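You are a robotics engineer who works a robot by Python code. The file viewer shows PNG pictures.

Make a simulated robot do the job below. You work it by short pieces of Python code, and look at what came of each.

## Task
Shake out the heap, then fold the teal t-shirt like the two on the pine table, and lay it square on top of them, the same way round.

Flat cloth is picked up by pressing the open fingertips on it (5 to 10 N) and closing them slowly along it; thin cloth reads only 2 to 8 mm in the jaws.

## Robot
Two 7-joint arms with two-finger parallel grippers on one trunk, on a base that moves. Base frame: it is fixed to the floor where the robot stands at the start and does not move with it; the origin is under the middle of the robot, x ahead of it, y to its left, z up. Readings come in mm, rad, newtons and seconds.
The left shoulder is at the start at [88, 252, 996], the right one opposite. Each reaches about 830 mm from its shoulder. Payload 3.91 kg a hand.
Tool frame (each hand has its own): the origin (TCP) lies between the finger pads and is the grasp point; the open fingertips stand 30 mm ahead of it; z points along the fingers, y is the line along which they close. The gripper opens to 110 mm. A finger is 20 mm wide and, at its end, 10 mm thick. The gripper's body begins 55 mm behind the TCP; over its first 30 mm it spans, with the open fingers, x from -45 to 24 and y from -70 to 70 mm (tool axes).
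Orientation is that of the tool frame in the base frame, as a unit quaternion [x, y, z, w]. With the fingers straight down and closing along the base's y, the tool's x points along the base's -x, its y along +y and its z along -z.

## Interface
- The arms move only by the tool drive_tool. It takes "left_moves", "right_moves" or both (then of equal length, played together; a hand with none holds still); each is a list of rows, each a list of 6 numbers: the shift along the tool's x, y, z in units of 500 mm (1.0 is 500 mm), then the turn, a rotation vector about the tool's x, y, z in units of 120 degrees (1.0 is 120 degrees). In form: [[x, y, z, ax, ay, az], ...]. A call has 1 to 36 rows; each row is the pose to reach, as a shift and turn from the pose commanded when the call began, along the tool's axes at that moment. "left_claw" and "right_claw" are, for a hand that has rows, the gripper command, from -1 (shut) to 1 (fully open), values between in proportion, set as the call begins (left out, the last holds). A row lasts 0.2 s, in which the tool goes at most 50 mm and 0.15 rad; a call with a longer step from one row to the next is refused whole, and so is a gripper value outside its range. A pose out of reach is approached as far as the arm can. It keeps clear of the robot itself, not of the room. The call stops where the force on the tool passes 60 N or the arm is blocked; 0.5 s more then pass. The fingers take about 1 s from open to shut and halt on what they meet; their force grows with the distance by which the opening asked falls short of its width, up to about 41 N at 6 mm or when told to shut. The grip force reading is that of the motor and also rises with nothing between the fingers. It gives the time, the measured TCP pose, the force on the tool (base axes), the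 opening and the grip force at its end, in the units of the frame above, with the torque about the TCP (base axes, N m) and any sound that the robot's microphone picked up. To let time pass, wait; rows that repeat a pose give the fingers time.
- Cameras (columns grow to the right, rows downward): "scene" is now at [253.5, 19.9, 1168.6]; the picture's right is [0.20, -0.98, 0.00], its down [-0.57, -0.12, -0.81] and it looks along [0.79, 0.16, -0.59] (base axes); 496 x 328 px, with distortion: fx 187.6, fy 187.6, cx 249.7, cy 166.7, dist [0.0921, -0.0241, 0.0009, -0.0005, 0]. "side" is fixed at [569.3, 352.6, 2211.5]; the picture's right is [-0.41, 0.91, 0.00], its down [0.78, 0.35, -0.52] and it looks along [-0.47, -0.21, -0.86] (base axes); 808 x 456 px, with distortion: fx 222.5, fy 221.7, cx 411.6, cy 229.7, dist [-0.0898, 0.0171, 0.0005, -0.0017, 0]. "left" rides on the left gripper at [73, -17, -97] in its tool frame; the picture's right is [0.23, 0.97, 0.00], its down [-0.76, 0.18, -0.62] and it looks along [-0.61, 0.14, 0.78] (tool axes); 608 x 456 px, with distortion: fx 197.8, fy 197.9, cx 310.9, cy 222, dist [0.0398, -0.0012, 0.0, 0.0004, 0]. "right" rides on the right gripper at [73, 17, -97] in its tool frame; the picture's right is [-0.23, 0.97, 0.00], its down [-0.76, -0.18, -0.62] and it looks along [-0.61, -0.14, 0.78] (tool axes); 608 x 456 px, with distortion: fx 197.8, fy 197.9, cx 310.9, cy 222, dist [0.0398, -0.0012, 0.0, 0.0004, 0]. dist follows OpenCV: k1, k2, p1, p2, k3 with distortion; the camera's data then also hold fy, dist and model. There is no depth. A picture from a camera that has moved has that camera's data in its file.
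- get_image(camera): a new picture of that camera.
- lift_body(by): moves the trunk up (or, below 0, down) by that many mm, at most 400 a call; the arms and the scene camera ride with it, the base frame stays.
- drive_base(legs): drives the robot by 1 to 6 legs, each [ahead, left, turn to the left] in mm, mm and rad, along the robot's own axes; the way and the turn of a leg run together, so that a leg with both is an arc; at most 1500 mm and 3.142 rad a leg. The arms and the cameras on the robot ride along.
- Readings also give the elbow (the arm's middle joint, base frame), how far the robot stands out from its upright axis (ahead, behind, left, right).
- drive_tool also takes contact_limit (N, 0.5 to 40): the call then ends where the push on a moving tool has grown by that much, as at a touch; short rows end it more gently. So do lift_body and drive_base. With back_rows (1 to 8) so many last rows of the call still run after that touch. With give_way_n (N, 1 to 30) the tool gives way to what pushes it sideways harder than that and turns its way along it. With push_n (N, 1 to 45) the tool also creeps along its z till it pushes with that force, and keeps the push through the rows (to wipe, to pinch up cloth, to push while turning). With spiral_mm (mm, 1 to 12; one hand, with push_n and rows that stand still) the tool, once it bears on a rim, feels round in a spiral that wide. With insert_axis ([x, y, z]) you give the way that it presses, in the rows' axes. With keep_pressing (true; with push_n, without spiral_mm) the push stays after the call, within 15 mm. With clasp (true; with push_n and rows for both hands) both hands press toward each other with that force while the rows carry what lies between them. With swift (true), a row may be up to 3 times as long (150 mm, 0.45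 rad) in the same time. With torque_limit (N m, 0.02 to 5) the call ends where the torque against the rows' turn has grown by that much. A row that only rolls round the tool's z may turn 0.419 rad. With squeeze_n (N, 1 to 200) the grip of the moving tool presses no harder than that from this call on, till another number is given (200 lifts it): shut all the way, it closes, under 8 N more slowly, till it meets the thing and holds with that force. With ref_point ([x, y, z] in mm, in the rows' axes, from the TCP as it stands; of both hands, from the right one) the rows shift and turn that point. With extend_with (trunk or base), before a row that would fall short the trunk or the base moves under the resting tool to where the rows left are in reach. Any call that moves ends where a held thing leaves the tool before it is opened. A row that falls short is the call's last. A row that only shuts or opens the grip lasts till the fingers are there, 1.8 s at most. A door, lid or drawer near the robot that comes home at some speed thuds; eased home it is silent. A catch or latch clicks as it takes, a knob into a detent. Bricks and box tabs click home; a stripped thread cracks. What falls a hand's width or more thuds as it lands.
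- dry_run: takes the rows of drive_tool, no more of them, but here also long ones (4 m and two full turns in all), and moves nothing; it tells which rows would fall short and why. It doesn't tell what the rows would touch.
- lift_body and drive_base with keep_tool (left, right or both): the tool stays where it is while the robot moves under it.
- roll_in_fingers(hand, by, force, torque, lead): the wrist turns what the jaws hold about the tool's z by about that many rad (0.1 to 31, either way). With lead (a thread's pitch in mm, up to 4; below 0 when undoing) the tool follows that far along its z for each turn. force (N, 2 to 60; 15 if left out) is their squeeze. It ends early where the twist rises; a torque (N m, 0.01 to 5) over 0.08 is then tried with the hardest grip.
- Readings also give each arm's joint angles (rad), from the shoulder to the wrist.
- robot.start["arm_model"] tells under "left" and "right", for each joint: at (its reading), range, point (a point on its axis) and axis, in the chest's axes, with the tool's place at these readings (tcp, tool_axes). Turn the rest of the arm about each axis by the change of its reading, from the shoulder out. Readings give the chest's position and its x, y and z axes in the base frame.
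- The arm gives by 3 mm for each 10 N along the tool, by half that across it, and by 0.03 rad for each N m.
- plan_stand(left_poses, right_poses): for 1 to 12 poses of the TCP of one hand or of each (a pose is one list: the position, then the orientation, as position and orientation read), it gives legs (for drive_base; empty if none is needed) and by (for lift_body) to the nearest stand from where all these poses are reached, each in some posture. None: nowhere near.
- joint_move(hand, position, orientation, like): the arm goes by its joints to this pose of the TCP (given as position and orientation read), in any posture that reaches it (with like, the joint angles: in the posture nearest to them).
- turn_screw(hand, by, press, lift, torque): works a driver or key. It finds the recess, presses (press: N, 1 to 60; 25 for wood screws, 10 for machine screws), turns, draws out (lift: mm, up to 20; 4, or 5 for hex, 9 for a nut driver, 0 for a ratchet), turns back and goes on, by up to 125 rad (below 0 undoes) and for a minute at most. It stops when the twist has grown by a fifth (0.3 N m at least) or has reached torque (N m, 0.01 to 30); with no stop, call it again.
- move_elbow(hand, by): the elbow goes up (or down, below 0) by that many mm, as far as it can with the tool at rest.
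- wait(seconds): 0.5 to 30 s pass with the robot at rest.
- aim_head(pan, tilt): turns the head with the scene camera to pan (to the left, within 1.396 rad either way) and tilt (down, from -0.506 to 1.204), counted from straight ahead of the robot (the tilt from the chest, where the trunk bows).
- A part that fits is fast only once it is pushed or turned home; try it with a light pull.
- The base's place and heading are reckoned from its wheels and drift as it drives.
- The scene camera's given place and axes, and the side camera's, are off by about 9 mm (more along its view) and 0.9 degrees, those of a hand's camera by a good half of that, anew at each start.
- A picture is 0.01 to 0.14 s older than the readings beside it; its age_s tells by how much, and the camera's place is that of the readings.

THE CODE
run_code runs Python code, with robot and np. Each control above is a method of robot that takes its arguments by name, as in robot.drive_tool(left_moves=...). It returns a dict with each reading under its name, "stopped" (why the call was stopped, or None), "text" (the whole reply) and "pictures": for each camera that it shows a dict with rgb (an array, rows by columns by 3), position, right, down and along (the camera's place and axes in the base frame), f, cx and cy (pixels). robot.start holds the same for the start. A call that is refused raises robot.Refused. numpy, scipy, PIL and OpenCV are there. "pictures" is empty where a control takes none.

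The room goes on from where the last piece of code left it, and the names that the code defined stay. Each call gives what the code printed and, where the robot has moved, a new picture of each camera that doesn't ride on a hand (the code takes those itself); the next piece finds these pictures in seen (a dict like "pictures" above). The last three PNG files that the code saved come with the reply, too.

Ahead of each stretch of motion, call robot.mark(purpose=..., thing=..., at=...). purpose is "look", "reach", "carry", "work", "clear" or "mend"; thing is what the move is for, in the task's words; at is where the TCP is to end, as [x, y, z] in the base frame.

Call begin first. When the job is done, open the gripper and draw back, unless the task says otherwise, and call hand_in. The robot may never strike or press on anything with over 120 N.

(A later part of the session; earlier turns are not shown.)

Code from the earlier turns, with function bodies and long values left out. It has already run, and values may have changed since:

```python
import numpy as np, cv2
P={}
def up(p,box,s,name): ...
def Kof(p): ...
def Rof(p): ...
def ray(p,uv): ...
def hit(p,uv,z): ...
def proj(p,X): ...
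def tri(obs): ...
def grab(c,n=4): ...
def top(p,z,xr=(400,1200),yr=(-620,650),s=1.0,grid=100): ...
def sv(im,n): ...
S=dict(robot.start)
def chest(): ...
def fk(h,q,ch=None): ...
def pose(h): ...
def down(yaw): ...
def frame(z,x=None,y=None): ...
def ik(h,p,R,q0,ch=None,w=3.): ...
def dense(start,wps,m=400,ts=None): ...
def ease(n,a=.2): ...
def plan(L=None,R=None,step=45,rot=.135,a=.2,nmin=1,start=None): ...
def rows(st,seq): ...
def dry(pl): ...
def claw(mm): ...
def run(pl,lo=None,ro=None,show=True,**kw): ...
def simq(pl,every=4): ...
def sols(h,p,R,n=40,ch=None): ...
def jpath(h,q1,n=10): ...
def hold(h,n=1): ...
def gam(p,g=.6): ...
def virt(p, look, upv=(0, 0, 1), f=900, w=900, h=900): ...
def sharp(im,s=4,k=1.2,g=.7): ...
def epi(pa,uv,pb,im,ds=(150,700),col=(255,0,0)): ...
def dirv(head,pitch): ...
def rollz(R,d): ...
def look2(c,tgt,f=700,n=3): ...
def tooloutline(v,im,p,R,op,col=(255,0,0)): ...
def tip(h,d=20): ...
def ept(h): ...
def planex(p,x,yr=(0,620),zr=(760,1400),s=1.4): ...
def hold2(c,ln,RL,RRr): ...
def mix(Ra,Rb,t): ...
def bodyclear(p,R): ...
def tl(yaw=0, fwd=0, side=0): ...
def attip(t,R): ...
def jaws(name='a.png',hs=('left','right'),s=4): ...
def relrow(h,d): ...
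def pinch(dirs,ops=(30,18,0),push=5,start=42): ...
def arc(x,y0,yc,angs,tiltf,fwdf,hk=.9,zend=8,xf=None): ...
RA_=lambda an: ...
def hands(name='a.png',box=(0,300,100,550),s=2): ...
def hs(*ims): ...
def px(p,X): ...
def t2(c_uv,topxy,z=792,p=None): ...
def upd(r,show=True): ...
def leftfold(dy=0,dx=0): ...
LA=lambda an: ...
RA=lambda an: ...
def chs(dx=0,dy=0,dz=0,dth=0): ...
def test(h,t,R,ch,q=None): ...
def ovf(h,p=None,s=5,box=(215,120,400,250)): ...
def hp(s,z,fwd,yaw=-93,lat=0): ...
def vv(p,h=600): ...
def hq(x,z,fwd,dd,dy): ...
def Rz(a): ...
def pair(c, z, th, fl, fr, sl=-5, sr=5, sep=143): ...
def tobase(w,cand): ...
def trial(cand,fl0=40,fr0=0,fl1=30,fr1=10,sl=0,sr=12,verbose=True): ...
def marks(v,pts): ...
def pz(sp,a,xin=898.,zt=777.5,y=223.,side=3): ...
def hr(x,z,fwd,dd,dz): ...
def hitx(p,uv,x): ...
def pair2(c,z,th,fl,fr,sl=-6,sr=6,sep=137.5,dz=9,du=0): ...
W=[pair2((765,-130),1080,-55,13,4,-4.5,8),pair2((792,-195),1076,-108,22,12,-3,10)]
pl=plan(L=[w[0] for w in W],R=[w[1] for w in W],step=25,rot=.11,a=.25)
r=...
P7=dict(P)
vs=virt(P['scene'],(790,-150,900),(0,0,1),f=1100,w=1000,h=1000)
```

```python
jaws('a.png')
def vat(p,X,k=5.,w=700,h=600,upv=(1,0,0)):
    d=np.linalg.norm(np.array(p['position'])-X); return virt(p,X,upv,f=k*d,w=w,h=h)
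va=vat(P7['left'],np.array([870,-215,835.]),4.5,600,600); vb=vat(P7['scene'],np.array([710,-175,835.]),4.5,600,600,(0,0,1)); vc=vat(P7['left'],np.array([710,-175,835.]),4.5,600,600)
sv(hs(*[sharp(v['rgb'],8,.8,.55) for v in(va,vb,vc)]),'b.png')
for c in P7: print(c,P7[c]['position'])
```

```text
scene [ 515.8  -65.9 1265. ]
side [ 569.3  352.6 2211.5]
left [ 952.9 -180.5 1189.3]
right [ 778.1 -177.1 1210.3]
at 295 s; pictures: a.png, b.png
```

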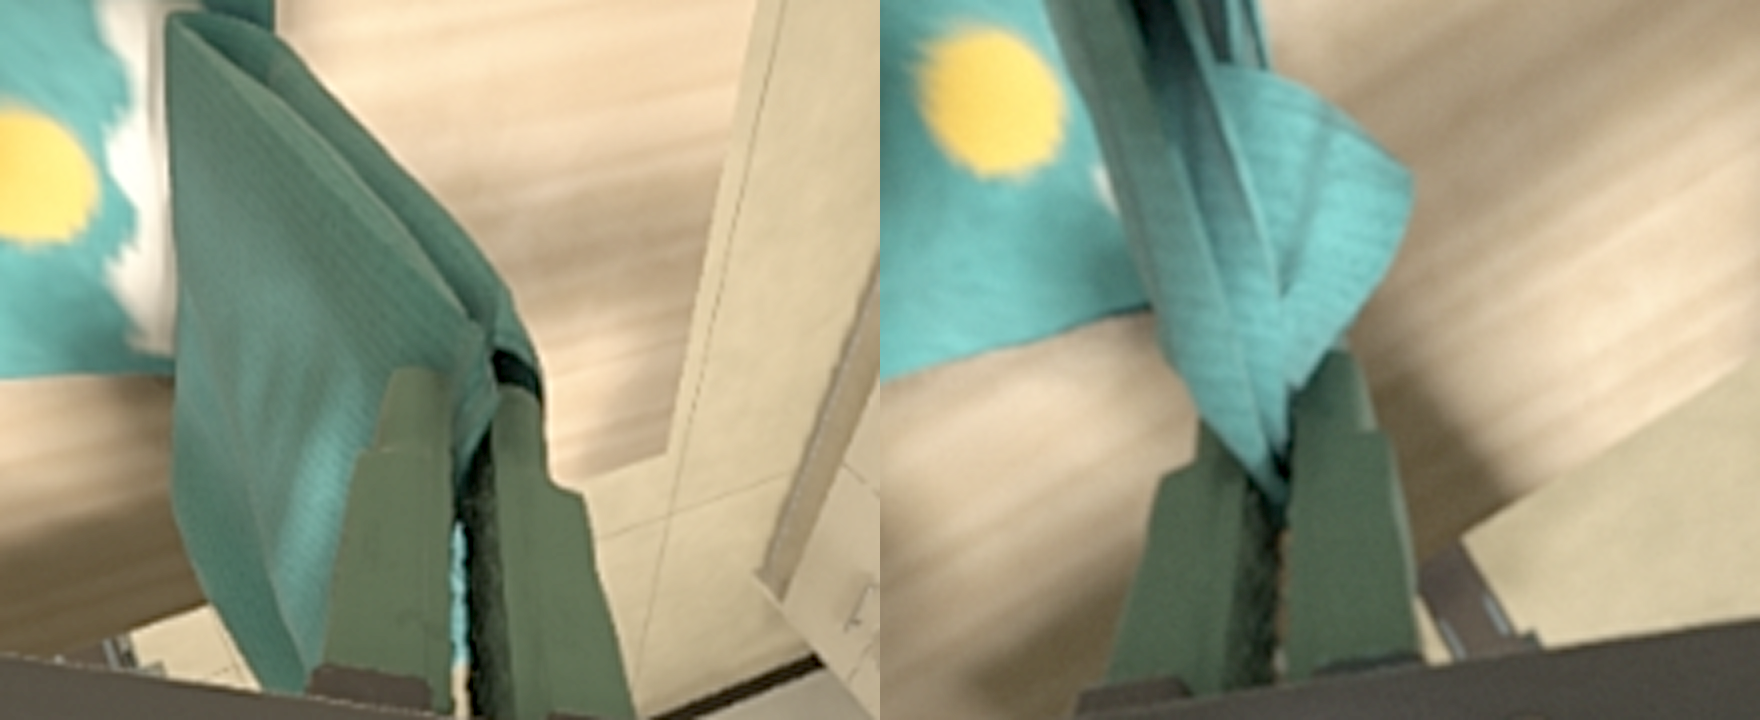

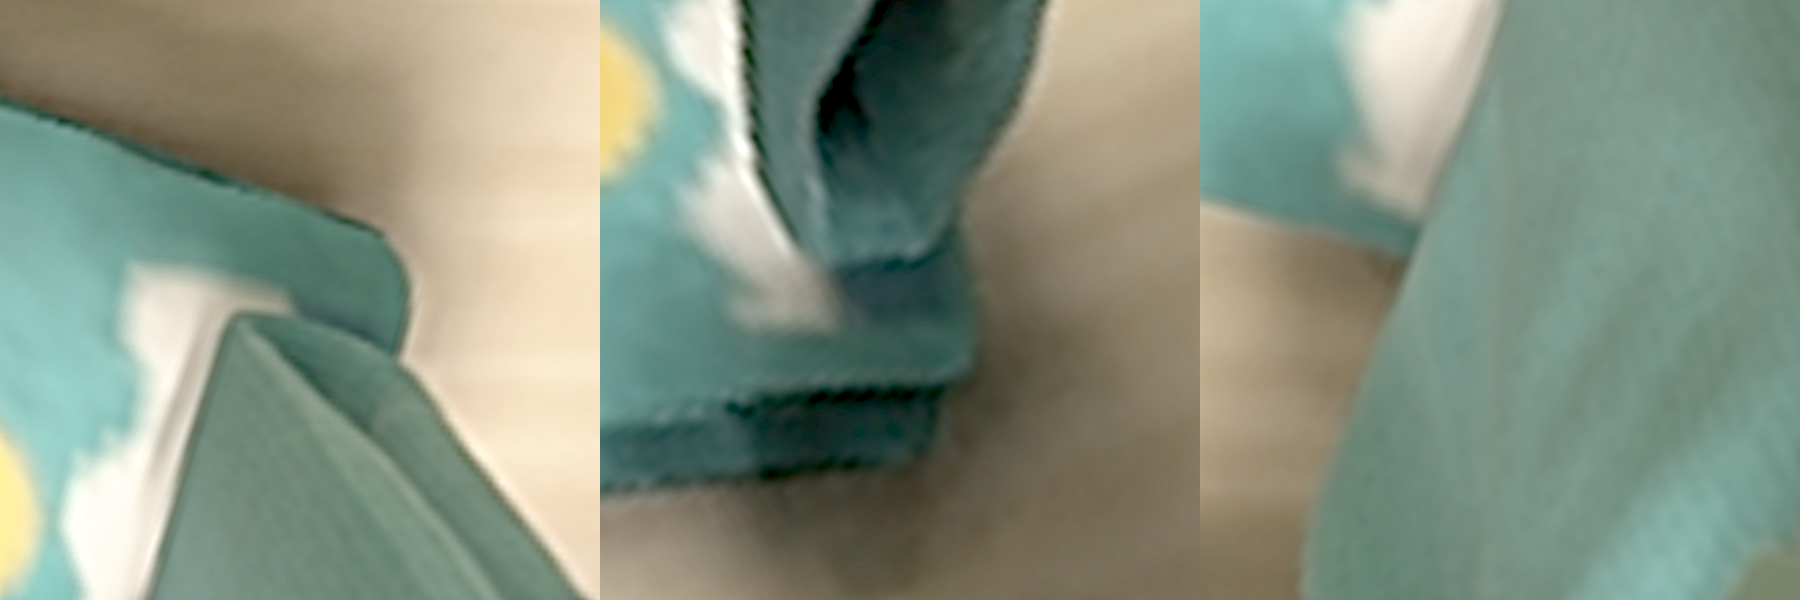

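```python
U=Rz(72).apply([1,0,0]); V=Rz(-18).apply([1,0,0])
uvz=lambda X:(round(float(X@U),1),round(float(X@V),1))
print('stack far fold corner (left cam)',uvz(hit(va,[(412,245)],806)[0]),' apex',uvz(hit(va,[(408,310)],806)[0]))
print('stack near fold corner (scene)',uvz(hit(vb,[(375,375)],806)[0]))
for z in(845,858,870):
    a=hit(va,[(238,315),(310,318)],z); b=hit(vb,[(225,265),(335,255)],z)
    print(z,'far',[uvz(x) for x in a],'near',[uvz(x) for x in b])
print('tips',uvz(tip('left',30)),uvz(tip('right',30)))
print('stack collar corners: left cam',uvz(np.array([947,-43,0])),uvz(np.array([758,20,0])),'scene',uvz(np.array([941,-50,0])),uvz(np.array([755,15,0])),'right',uvz(np.array([957,-39,0])),uvz(np.array([768,26,0])))
def cuv(u,v): return (u*U+v*V)[:2]
for fl,fr in[(22,12),(28,15),(32,18)]:
    W=[pair2(cuv(38,817.5),1055,-108,fl,fr,-2,10),pair2(cuv(36,817.5),1030,-108,fl,fr,-2,10)]
    print(fl,fr,end=' '); r=dry(plan(L=[w[0] for w in W],R=[w[1] for w in W],step=15))
```

```text
stack far fold corner (left cam) (37.9, 908.9)  apex (33.6, 893.5)
stack near fold corner (scene) (36.7, 721.3)
845 far [(77.9, 888.8), (62.7, 892.6)] near [(68.4, 735.9), (44.3, 733.6)]
858 far [(79.6, 891.5), (65.0, 895.2)] near [(69.3, 729.0), (45.9, 726.7)]
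870 far [(81.1, 894.1), (67.1, 897.6)] near [(70.1, 722.5), (47.4, 720.4)]
tips (60.9, 882.9) (60.0, 744.3)
stack collar corners: left cam (251.7, 913.9) (253.3, 714.7) scene (243.2, 910.4) (247.6, 713.4) right (258.6, 922.2) (262.1, 722.4)
22 12 dry: 5 left hand would fall short: row 1, 2, 3, 4, 5 (row 1: the arm would meet the robot's body; short by 6.0 mm and 0.0 rad; another posture of the arm reaches the last pose; with extend_with the robot looks for a place from which the rows are in reach)
28 15 dry: 5 every row is in reach
32 18 dry: 7 every row is in reach
at 299 s; pictures: scene, side
```

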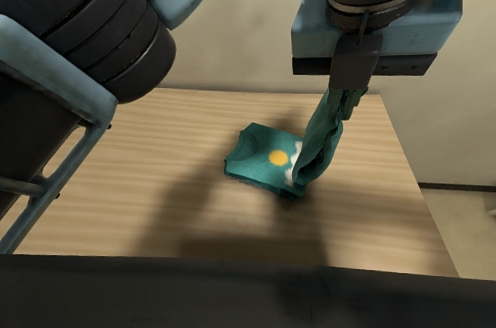

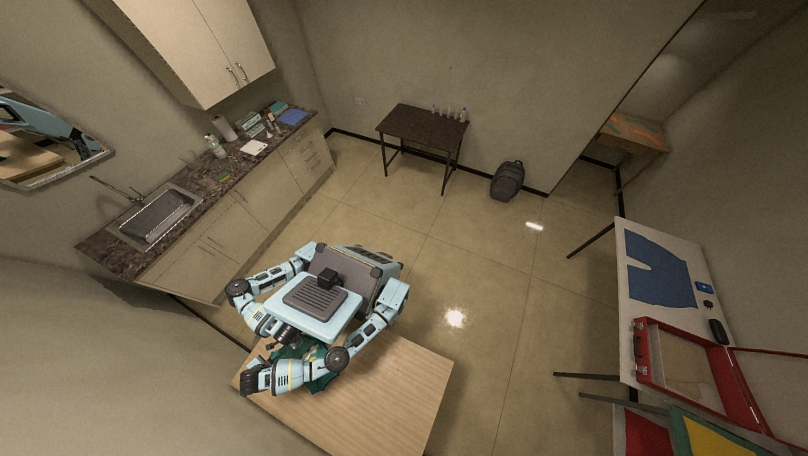

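```python
W=[pair2(cuv(44,816),1064,-110,27,15,-2.5,10),pair2(cuv(35,816.5),1040,-111.5,31,17,-2,10)]
pl=plan(L=[w[0] for w in W],R=[w[1] for w in W],step=9,rot=.05,a=.3); r=dry(pl)
if 'every row' in r['text']:
    robot.mark(purpose='carry',thing='folded teal t-shirt',at=W[-1][0][0].tolist())
    r=run(pl)
def look3(name='b.png'):
    global va,vb,vc
    for c in ('scene','left','right'): P[c]=grab(c,4)
    va=vat(P['left'],np.array([875,-215,820.]),4.0,600,600); vb=vat(P['scene'],np.array([715,-165,825.]),4.0,600,600,(0,0,1)); vc=vat(P['right'],np.array([790,-190,820.]),2.2,600,600)
    sv(hs(*[sharp(v['rgb'],8,.8,.55) for v in(va,vb,vc)]),name)
look3()
sv(cv2.resize(np.hstack([gam(P[h],.7)['rgb'] for h in('left','right')]),None,fx=1.5,fy=1.5,interpolation=cv2.INTER_CUBIC),'a.png')
```

```text
dry: 9 every row is in reach
t 304.0 stopped None
  left [857.6, -230.5, 1070.6] tip [ 850.9 -244.5 1044.9] F [0.0, 0.3, -0.6] open 5.1 grip 41.6
  right [722.3, -183.4, 1062.9] tip [ 724.2 -193.4 1034.7] F [0.6, 0.8, -1.3] open 5.5 grip 27.3
at 306 s; pictures: scene, side, b.png, a.png
```

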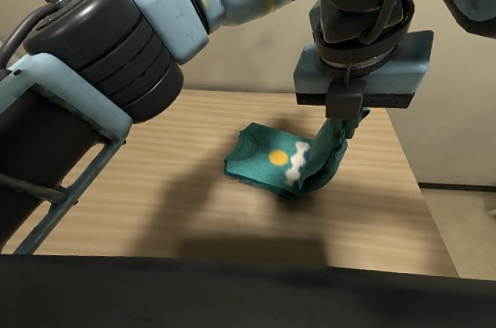

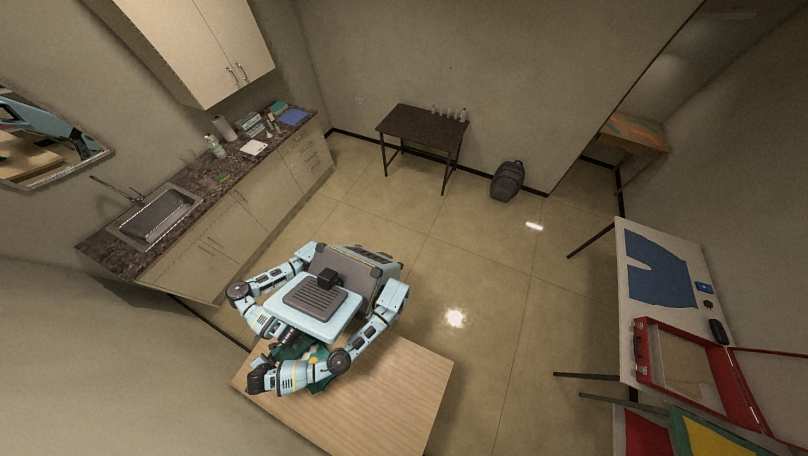

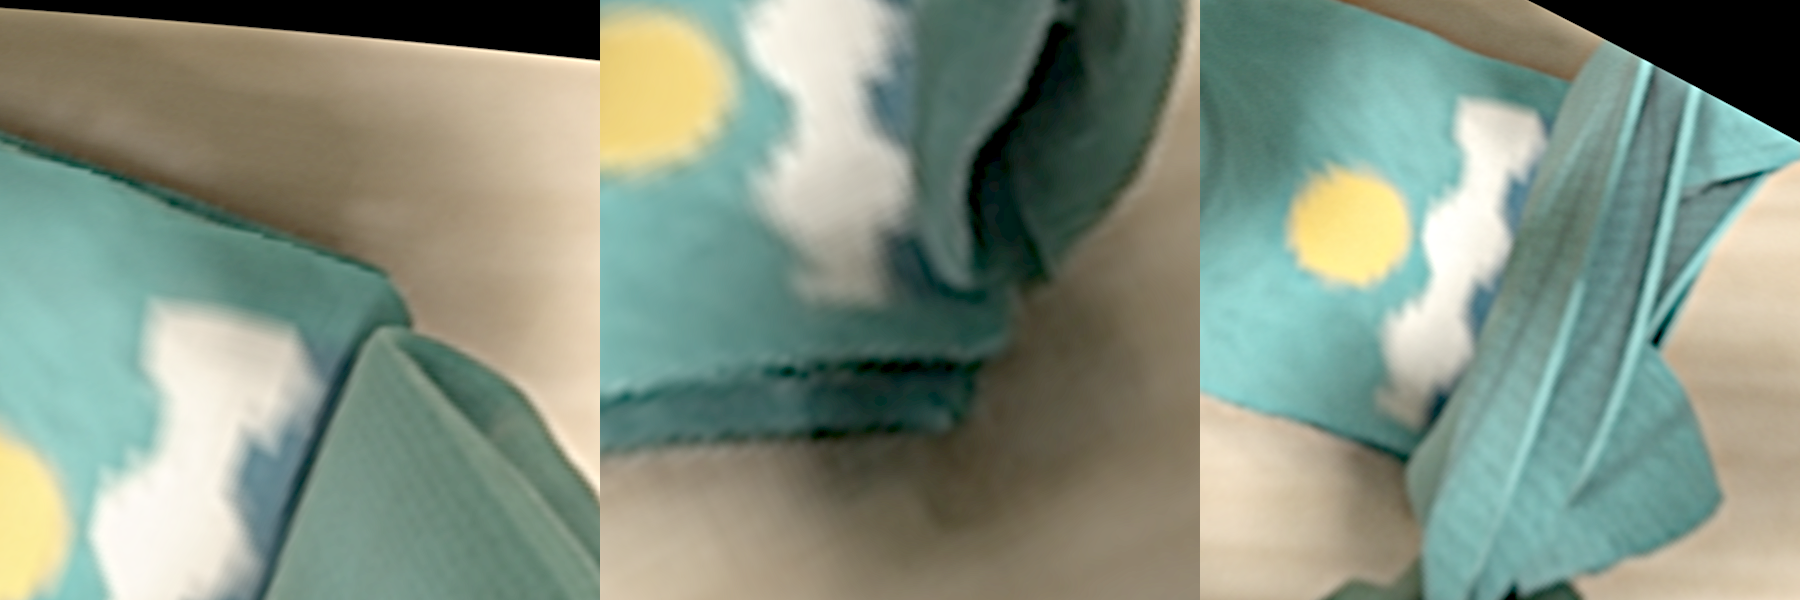

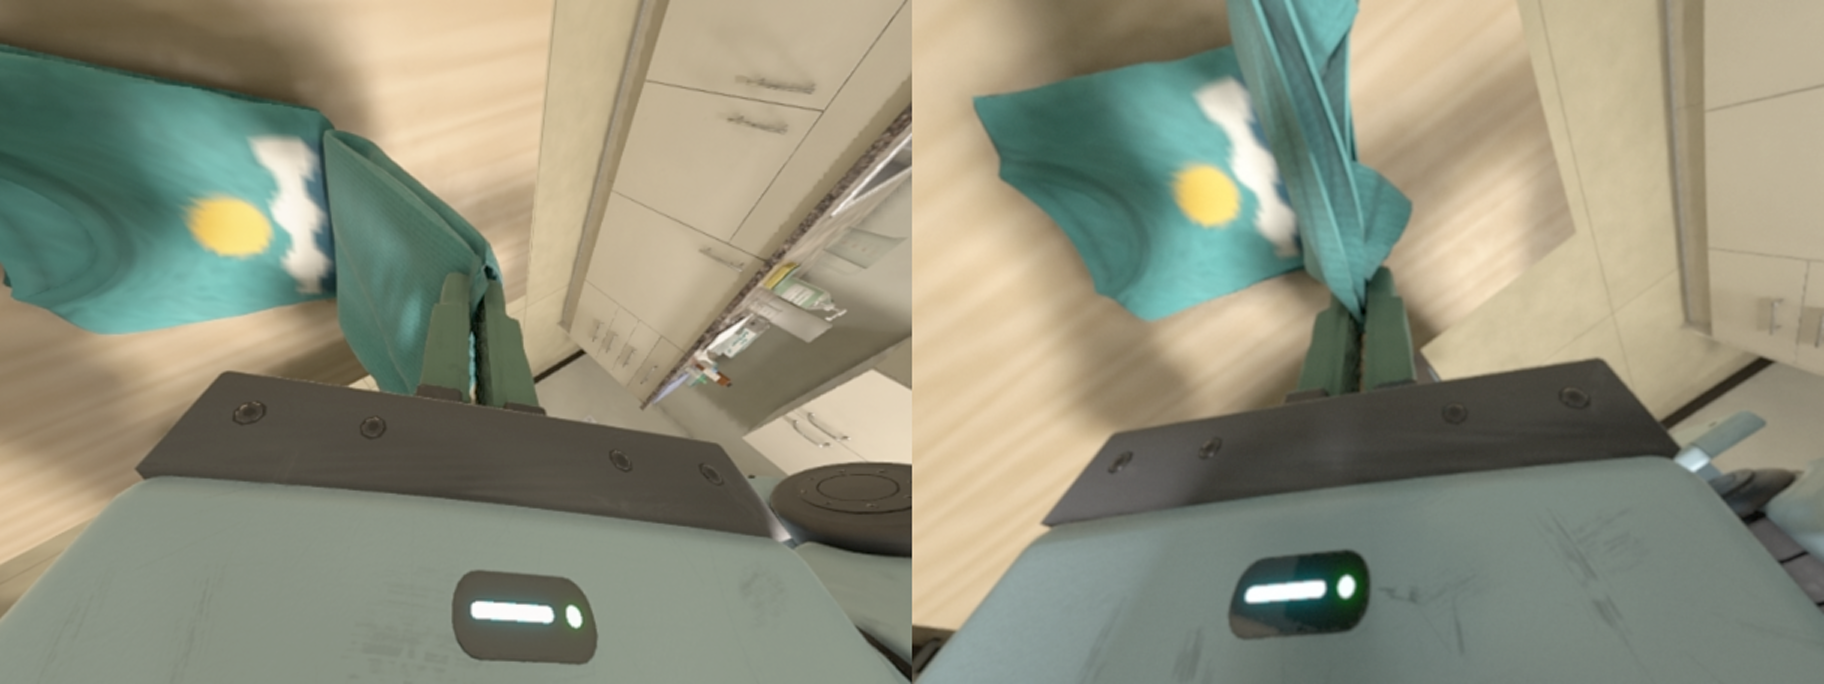

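```python
W=[pair2(cuv(36,816.5),1022,-111,31,17,-2,10),pair2(cuv(42,816.5),1012,-110.5,31,17,-2,10),pair2(cuv(58,816.5),1004,-110,31,17,-2,10)]
pl=plan(L=[w[0] for w in W],R=[w[1] for w in W],step=8,rot=.05,a=.25); r=dry(pl)
if 'every row' in r['text']:
    robot.mark(purpose='carry',thing='folded teal t-shirt',at=W[-1][0][0].tolist())
    r=run(pl)
look3()
sv(cv2.resize(np.hstack([gam(P[h],.7)['rgb'] for h in('left','right')]),None,fx=1.5,fy=1.5,interpolation=cv2.INTER_CUBIC),'a.png')
vs=virt(P['scene'],(790,-150,880),(0,0,1),f=1300,w=1000,h=900); sv(sharp(vs['rgb'],8,.8,.65),'c.png')
```

```text
dry: 9 every row is in reach
t 308.4 stopped None
  left [865.3, -206.6, 1034.1] tip [ 858.8 -220.6 1008.4] F [0.0, 0.0, -0.4] open 5.1 grip 40.7
  right [727.8, -164.4, 1028.1] tip [ 729.6 -174.3  999.8] F [0.8, 0.8, -1.3] open 5.5 grip 27.3
at 309 s; pictures: scene, side, b.png, a.png, c.png
```

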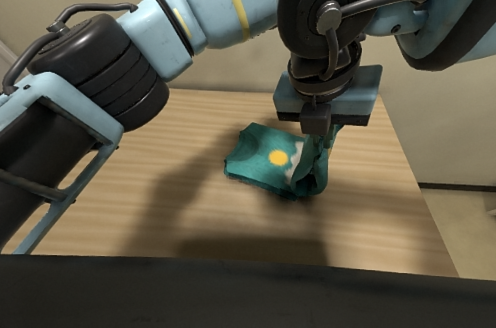

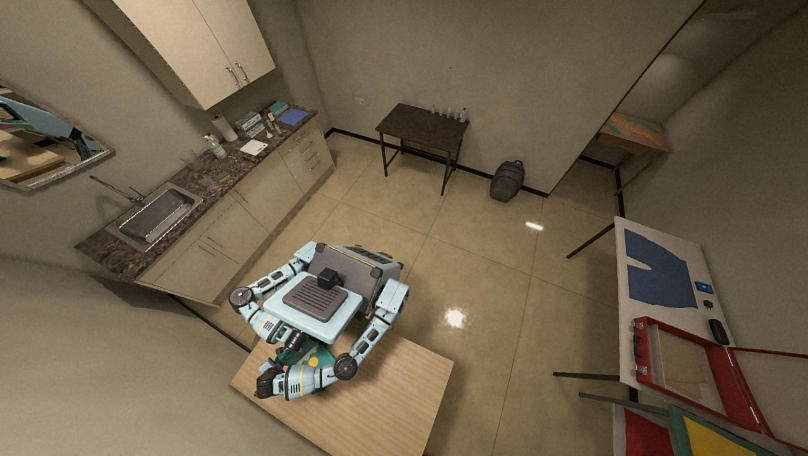

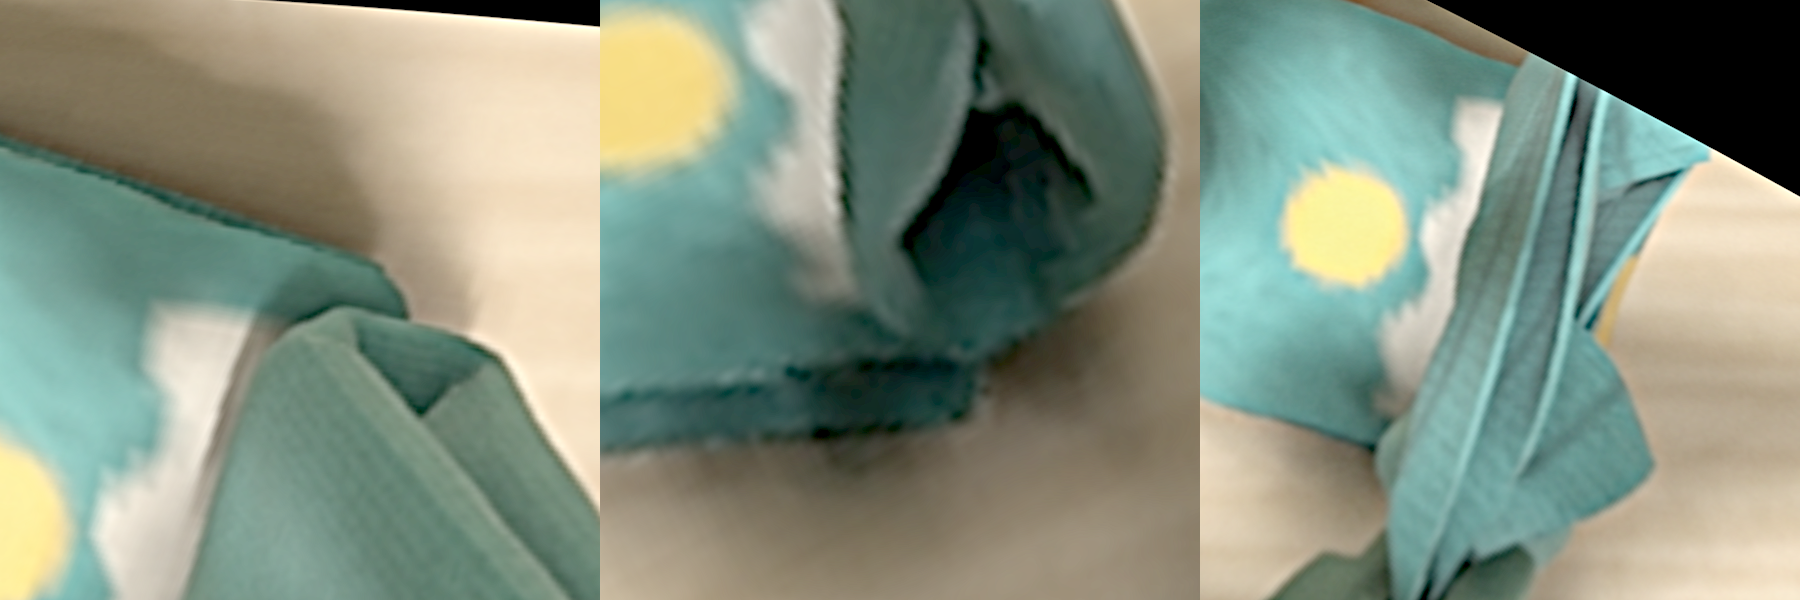

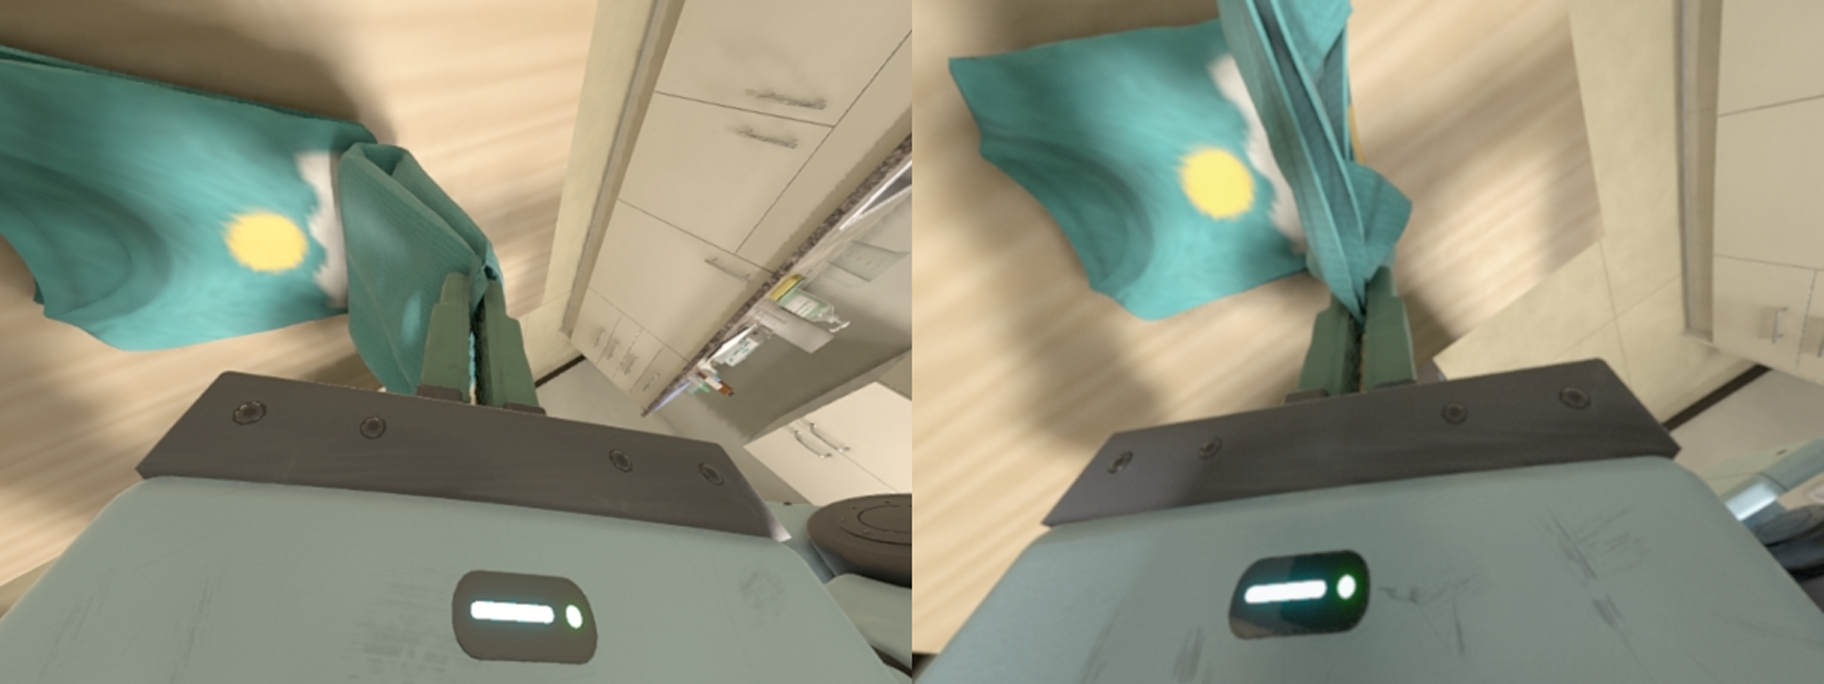

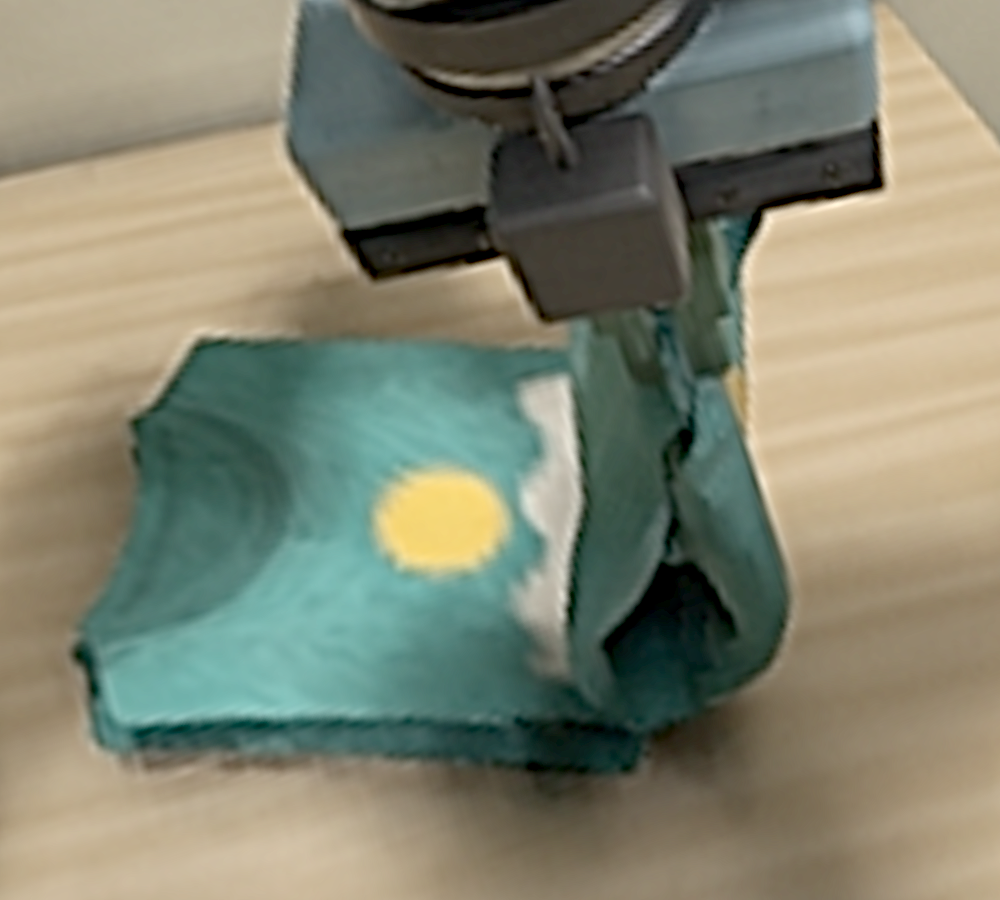

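```python
W=[pair2(cuv(92,817),996,-109.5,31,17,-2,10),pair2(cuv(137,817.5),958,-109,31,18,-2.5,10,dz=8,du=0),pair2(cuv(183,817.5),906,-108.5,30,19,-3,10,dz=6,du=2),pair2(cuv(220,817.5),858,-108,29,20,-3,10,dz=5,du=4)]
pl=plan(L=[w[0] for w in W],R=[w[1] for w in W],step=16,a=.2); r=dry(pl)
if 'every row' in r['text']:
    robot.mark(purpose='carry',thing='folded teal t-shirt',at=pair2(cuv(235,817.5),830,-108,28,20,-3,10,dz=4,du=5)[0][0].tolist())
    r=run(pl)
for c in ('scene','left','right','side'): P[c]=grab(c,4)
sv(cv2.resize(np.hstack([gam(P[h],.7)['rgb'] for h in('left','right')]),None,fx=1.5,fy=1.5,interpolation=cv2.INTER_CUBIC),'a.png')
def topuv(p,z,ur=(-10,330),vr=(660,970),s=2.0,g=50):
    us=np.arange(ur[1],ur[0],-1/s); vs_=np.arange(vr[1],vr[0],-1/s); UU,VV=np.meshgrid(us,vs_)
    X=UU[...,None]*U+VV[...,None]*V+[0,0,z]; uv=proj(p,X.reshape(-1,3)).astype(np.float32)
    im=cv2.remap(p['rgb'],uv[:,0].reshape(UU.shape),uv[:,1].reshape(UU.shape),cv2.INTER_CUBIC); im=np.ascontiguousarray(sharp(im,2.5*s,.7,.65)); ov=im.copy()
    for u in range(int(np.ceil(ur[0]/g))*g,ur[1],g): c=int((ur[1]-u)*s); cv2.line(ov,(c,0),(c,im.shape[0]),(255,255,255),1)
    for v in range(int(np.ceil(vr[0]/g))*g,vr[1],g): r_=int((vr[1]-v)*s); cv2.line(ov,(0,r_),(im.shape[1],r_),(255,255,255),1)
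    im=cv2.addWeighted(im,.75,ov,.25,0)
    for u in range(int(np.ceil(ur[0]/g))*g,ur[1],g): cv2.putText(im,str(u),(int((ur[1]-u)*s)+2,12),0,.45,(255,0,0),1)
    for v in range(int(np.ceil(vr[0]/g))*g,vr[1],g): cv2.putText(im,str(v),(2,int((vr[1]-v)*s)-2),0,.45,(255,0,0),1)
    return im
sv(hs(*[topuv(P[c],820,s=1.8) for c in('scene','left','right')]),'b.png')
vs=virt(P['scene'],(790,-110,840),(0,0,1),f=1700,w=1100,h=800); sv(sharp(vs['rgb'],8,.8,.65),'c.png')
```

```text
dry: 19 every row is in reach
t 313.5 stopped None
  left [918.8, -50.4, 886.8] tip [912.8 -63.8 860.6] F [-0.1, 0.1, -0.1] open 5.1 grip 41.3
  right [778.0, -13.0, 883.5] tip [780.  -24.3 855.8] F [0.8, 0.9, -0.8] open 5.5 grip 27.4
at 316 s; pictures: scene, side, a.png, b.png, c.png
```

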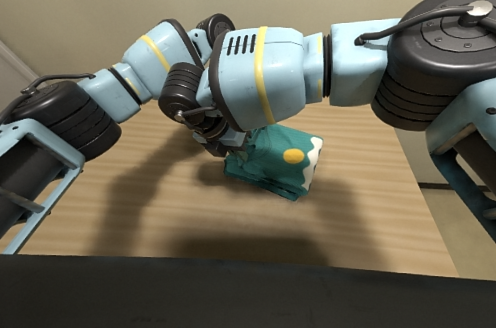

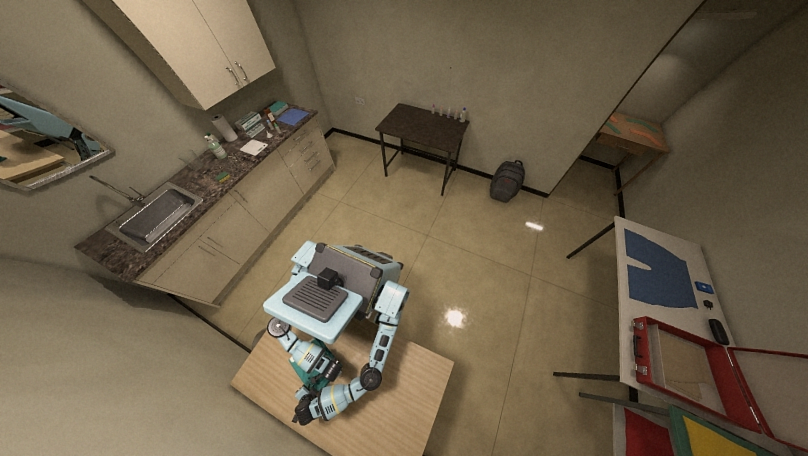

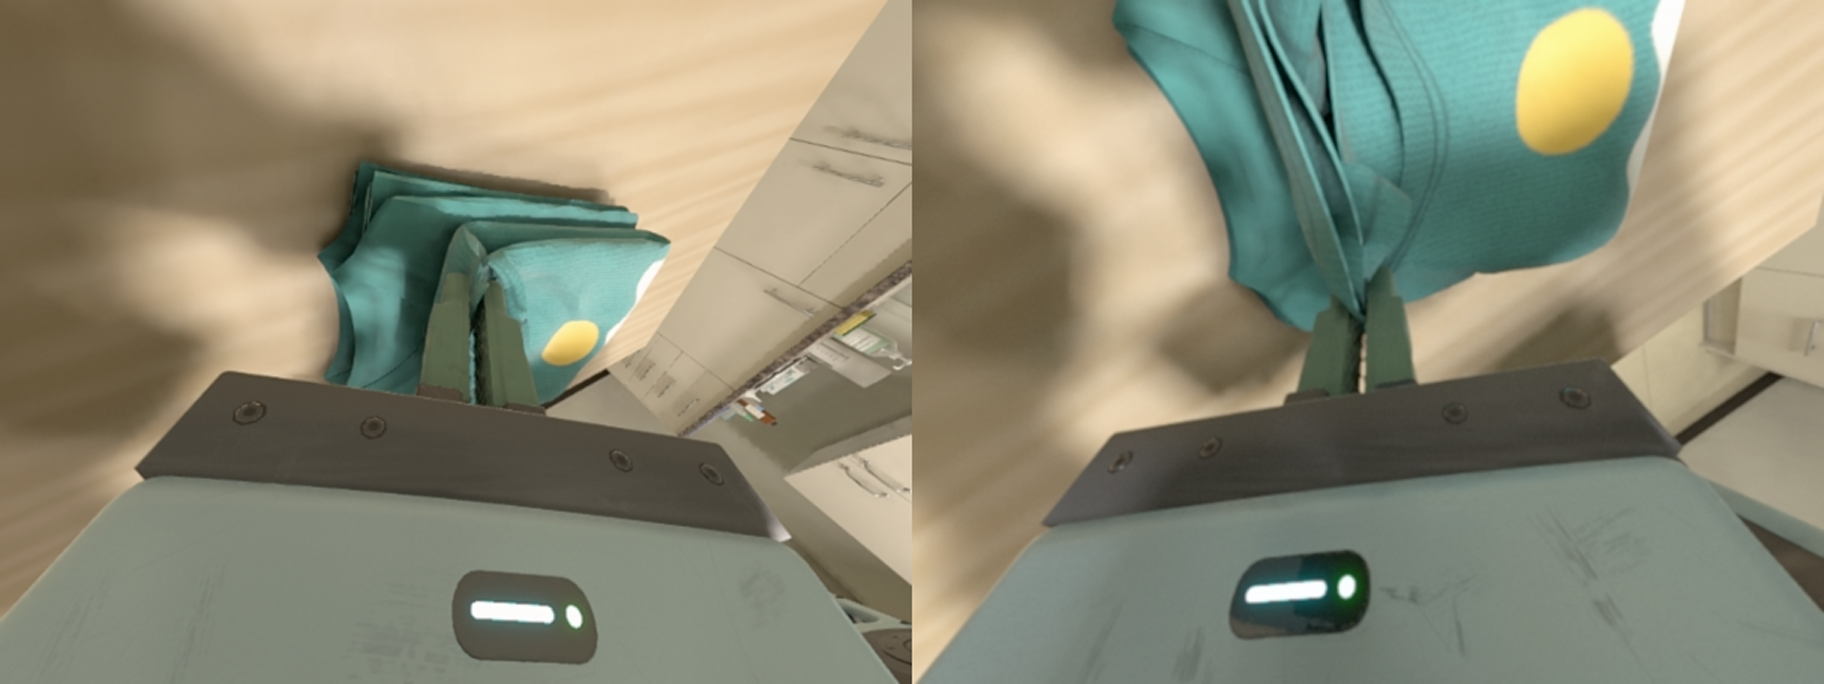

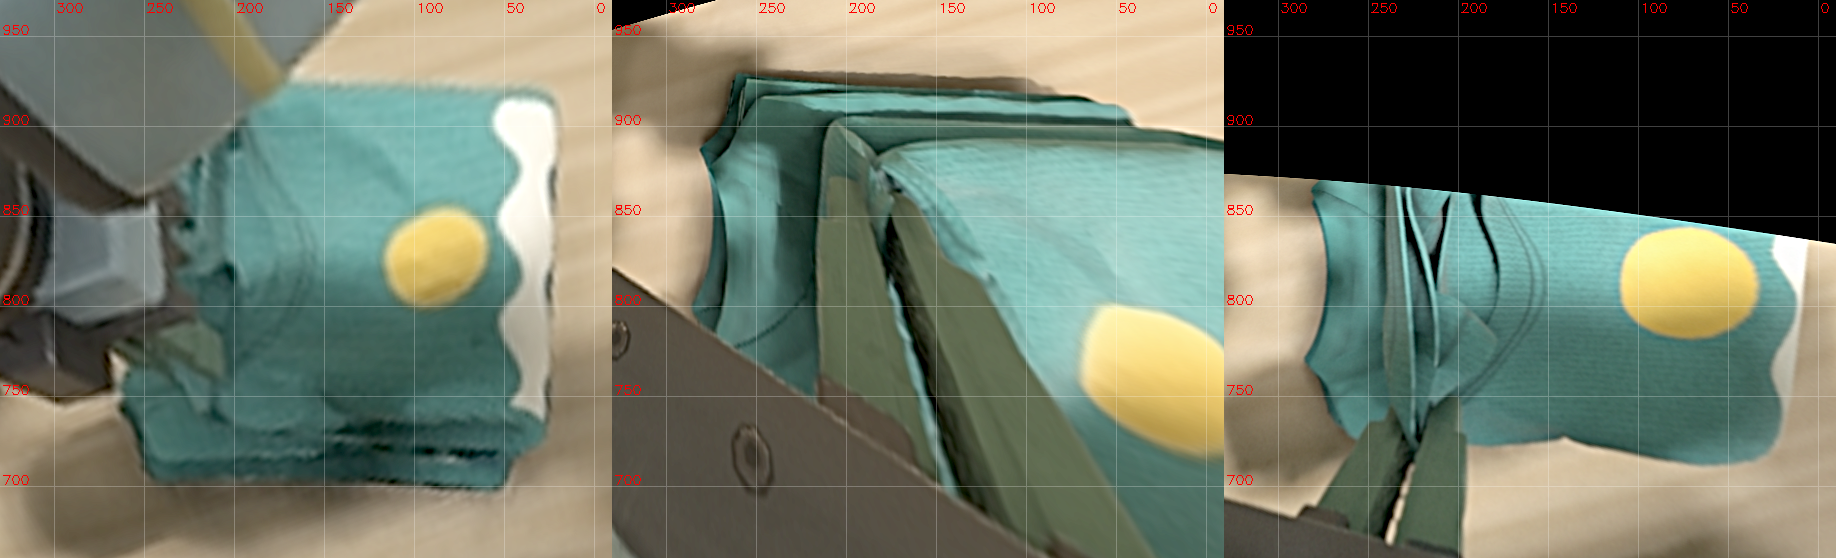

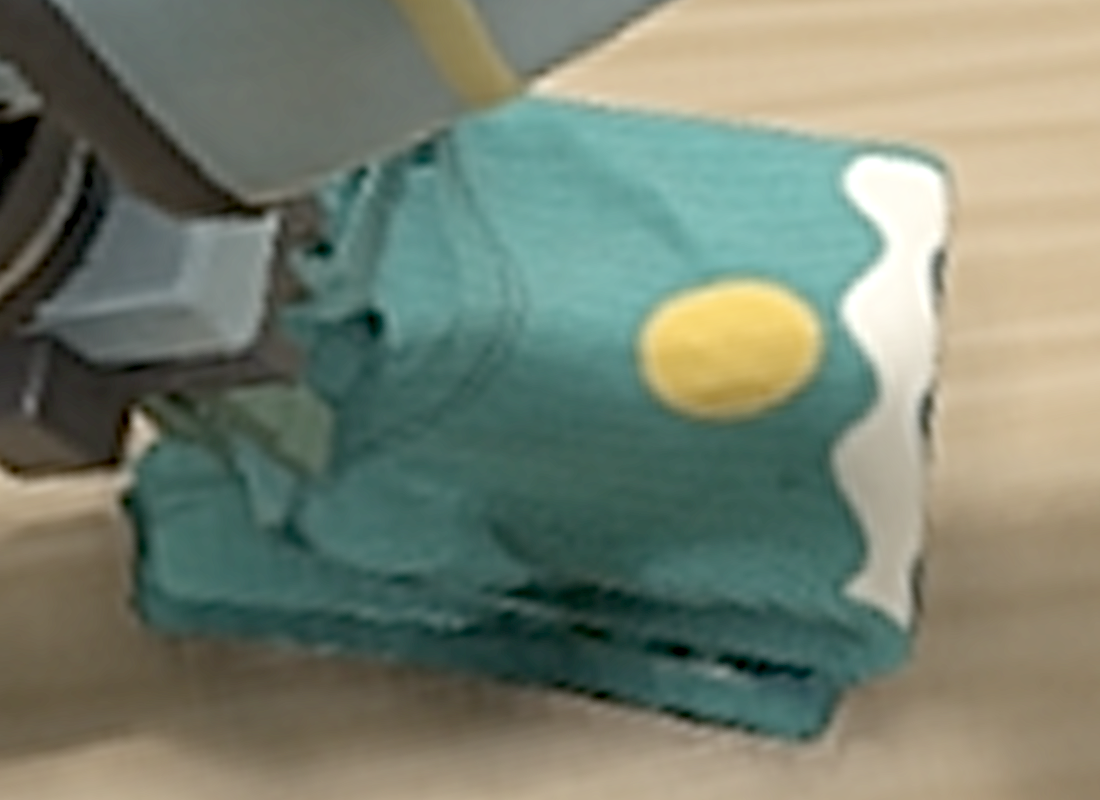

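```python
W=[pair2(cuv(235,817.5),849,-108,30,20,-3,10,dz=4.5,du=4),pair2(cuv(245,817.5),835,-108,31,20,-3,10,dz=4,du=5)]
pl=plan(L=[w[0] for w in W],R=[w[1] for w in W],step=7,a=.3); r=dry(pl)
if 'every row' in r['text']:
    robot.mark(purpose='carry',thing='folded teal t-shirt',at=W[-1][0][0].tolist())
    r=run(pl)
for c in ('scene','left','right','side'): P[c]=grab(c,4)
sv(cv2.resize(np.hstack([gam(P[h],.7)['rgb'] for h in('left','right')]),None,fx=1.5,fy=1.5,interpolation=cv2.INTER_CUBIC),'a.png')
sv(hs(*[topuv(P[c],828,s=1.8) for c in('scene','left','right')]),'b.png')
vs=virt(P['scene'],(790,-110,840),(0,0,1),f=1700,w=1100,h=800); sv(sharp(vs['rgb'],8,.8,.65),'c.png')
```

```text
dry: 8 every row is in reach
t 321.3 stopped None
  left [925.1, -24.2, 862.6] tip [919.1 -38.4 836.9] F [0.1, 0.1, 0.3] open 5.1 grip 40.7
  right [784.9, 10.7, 861.5] tip [ 7.866e+02 -7.000e-01  8.338e+02] F [0.9, 0.4, 0.7] open 5.6 grip 27.2
at 324 s; pictures: scene, side, a.png, b.png, c.png
```

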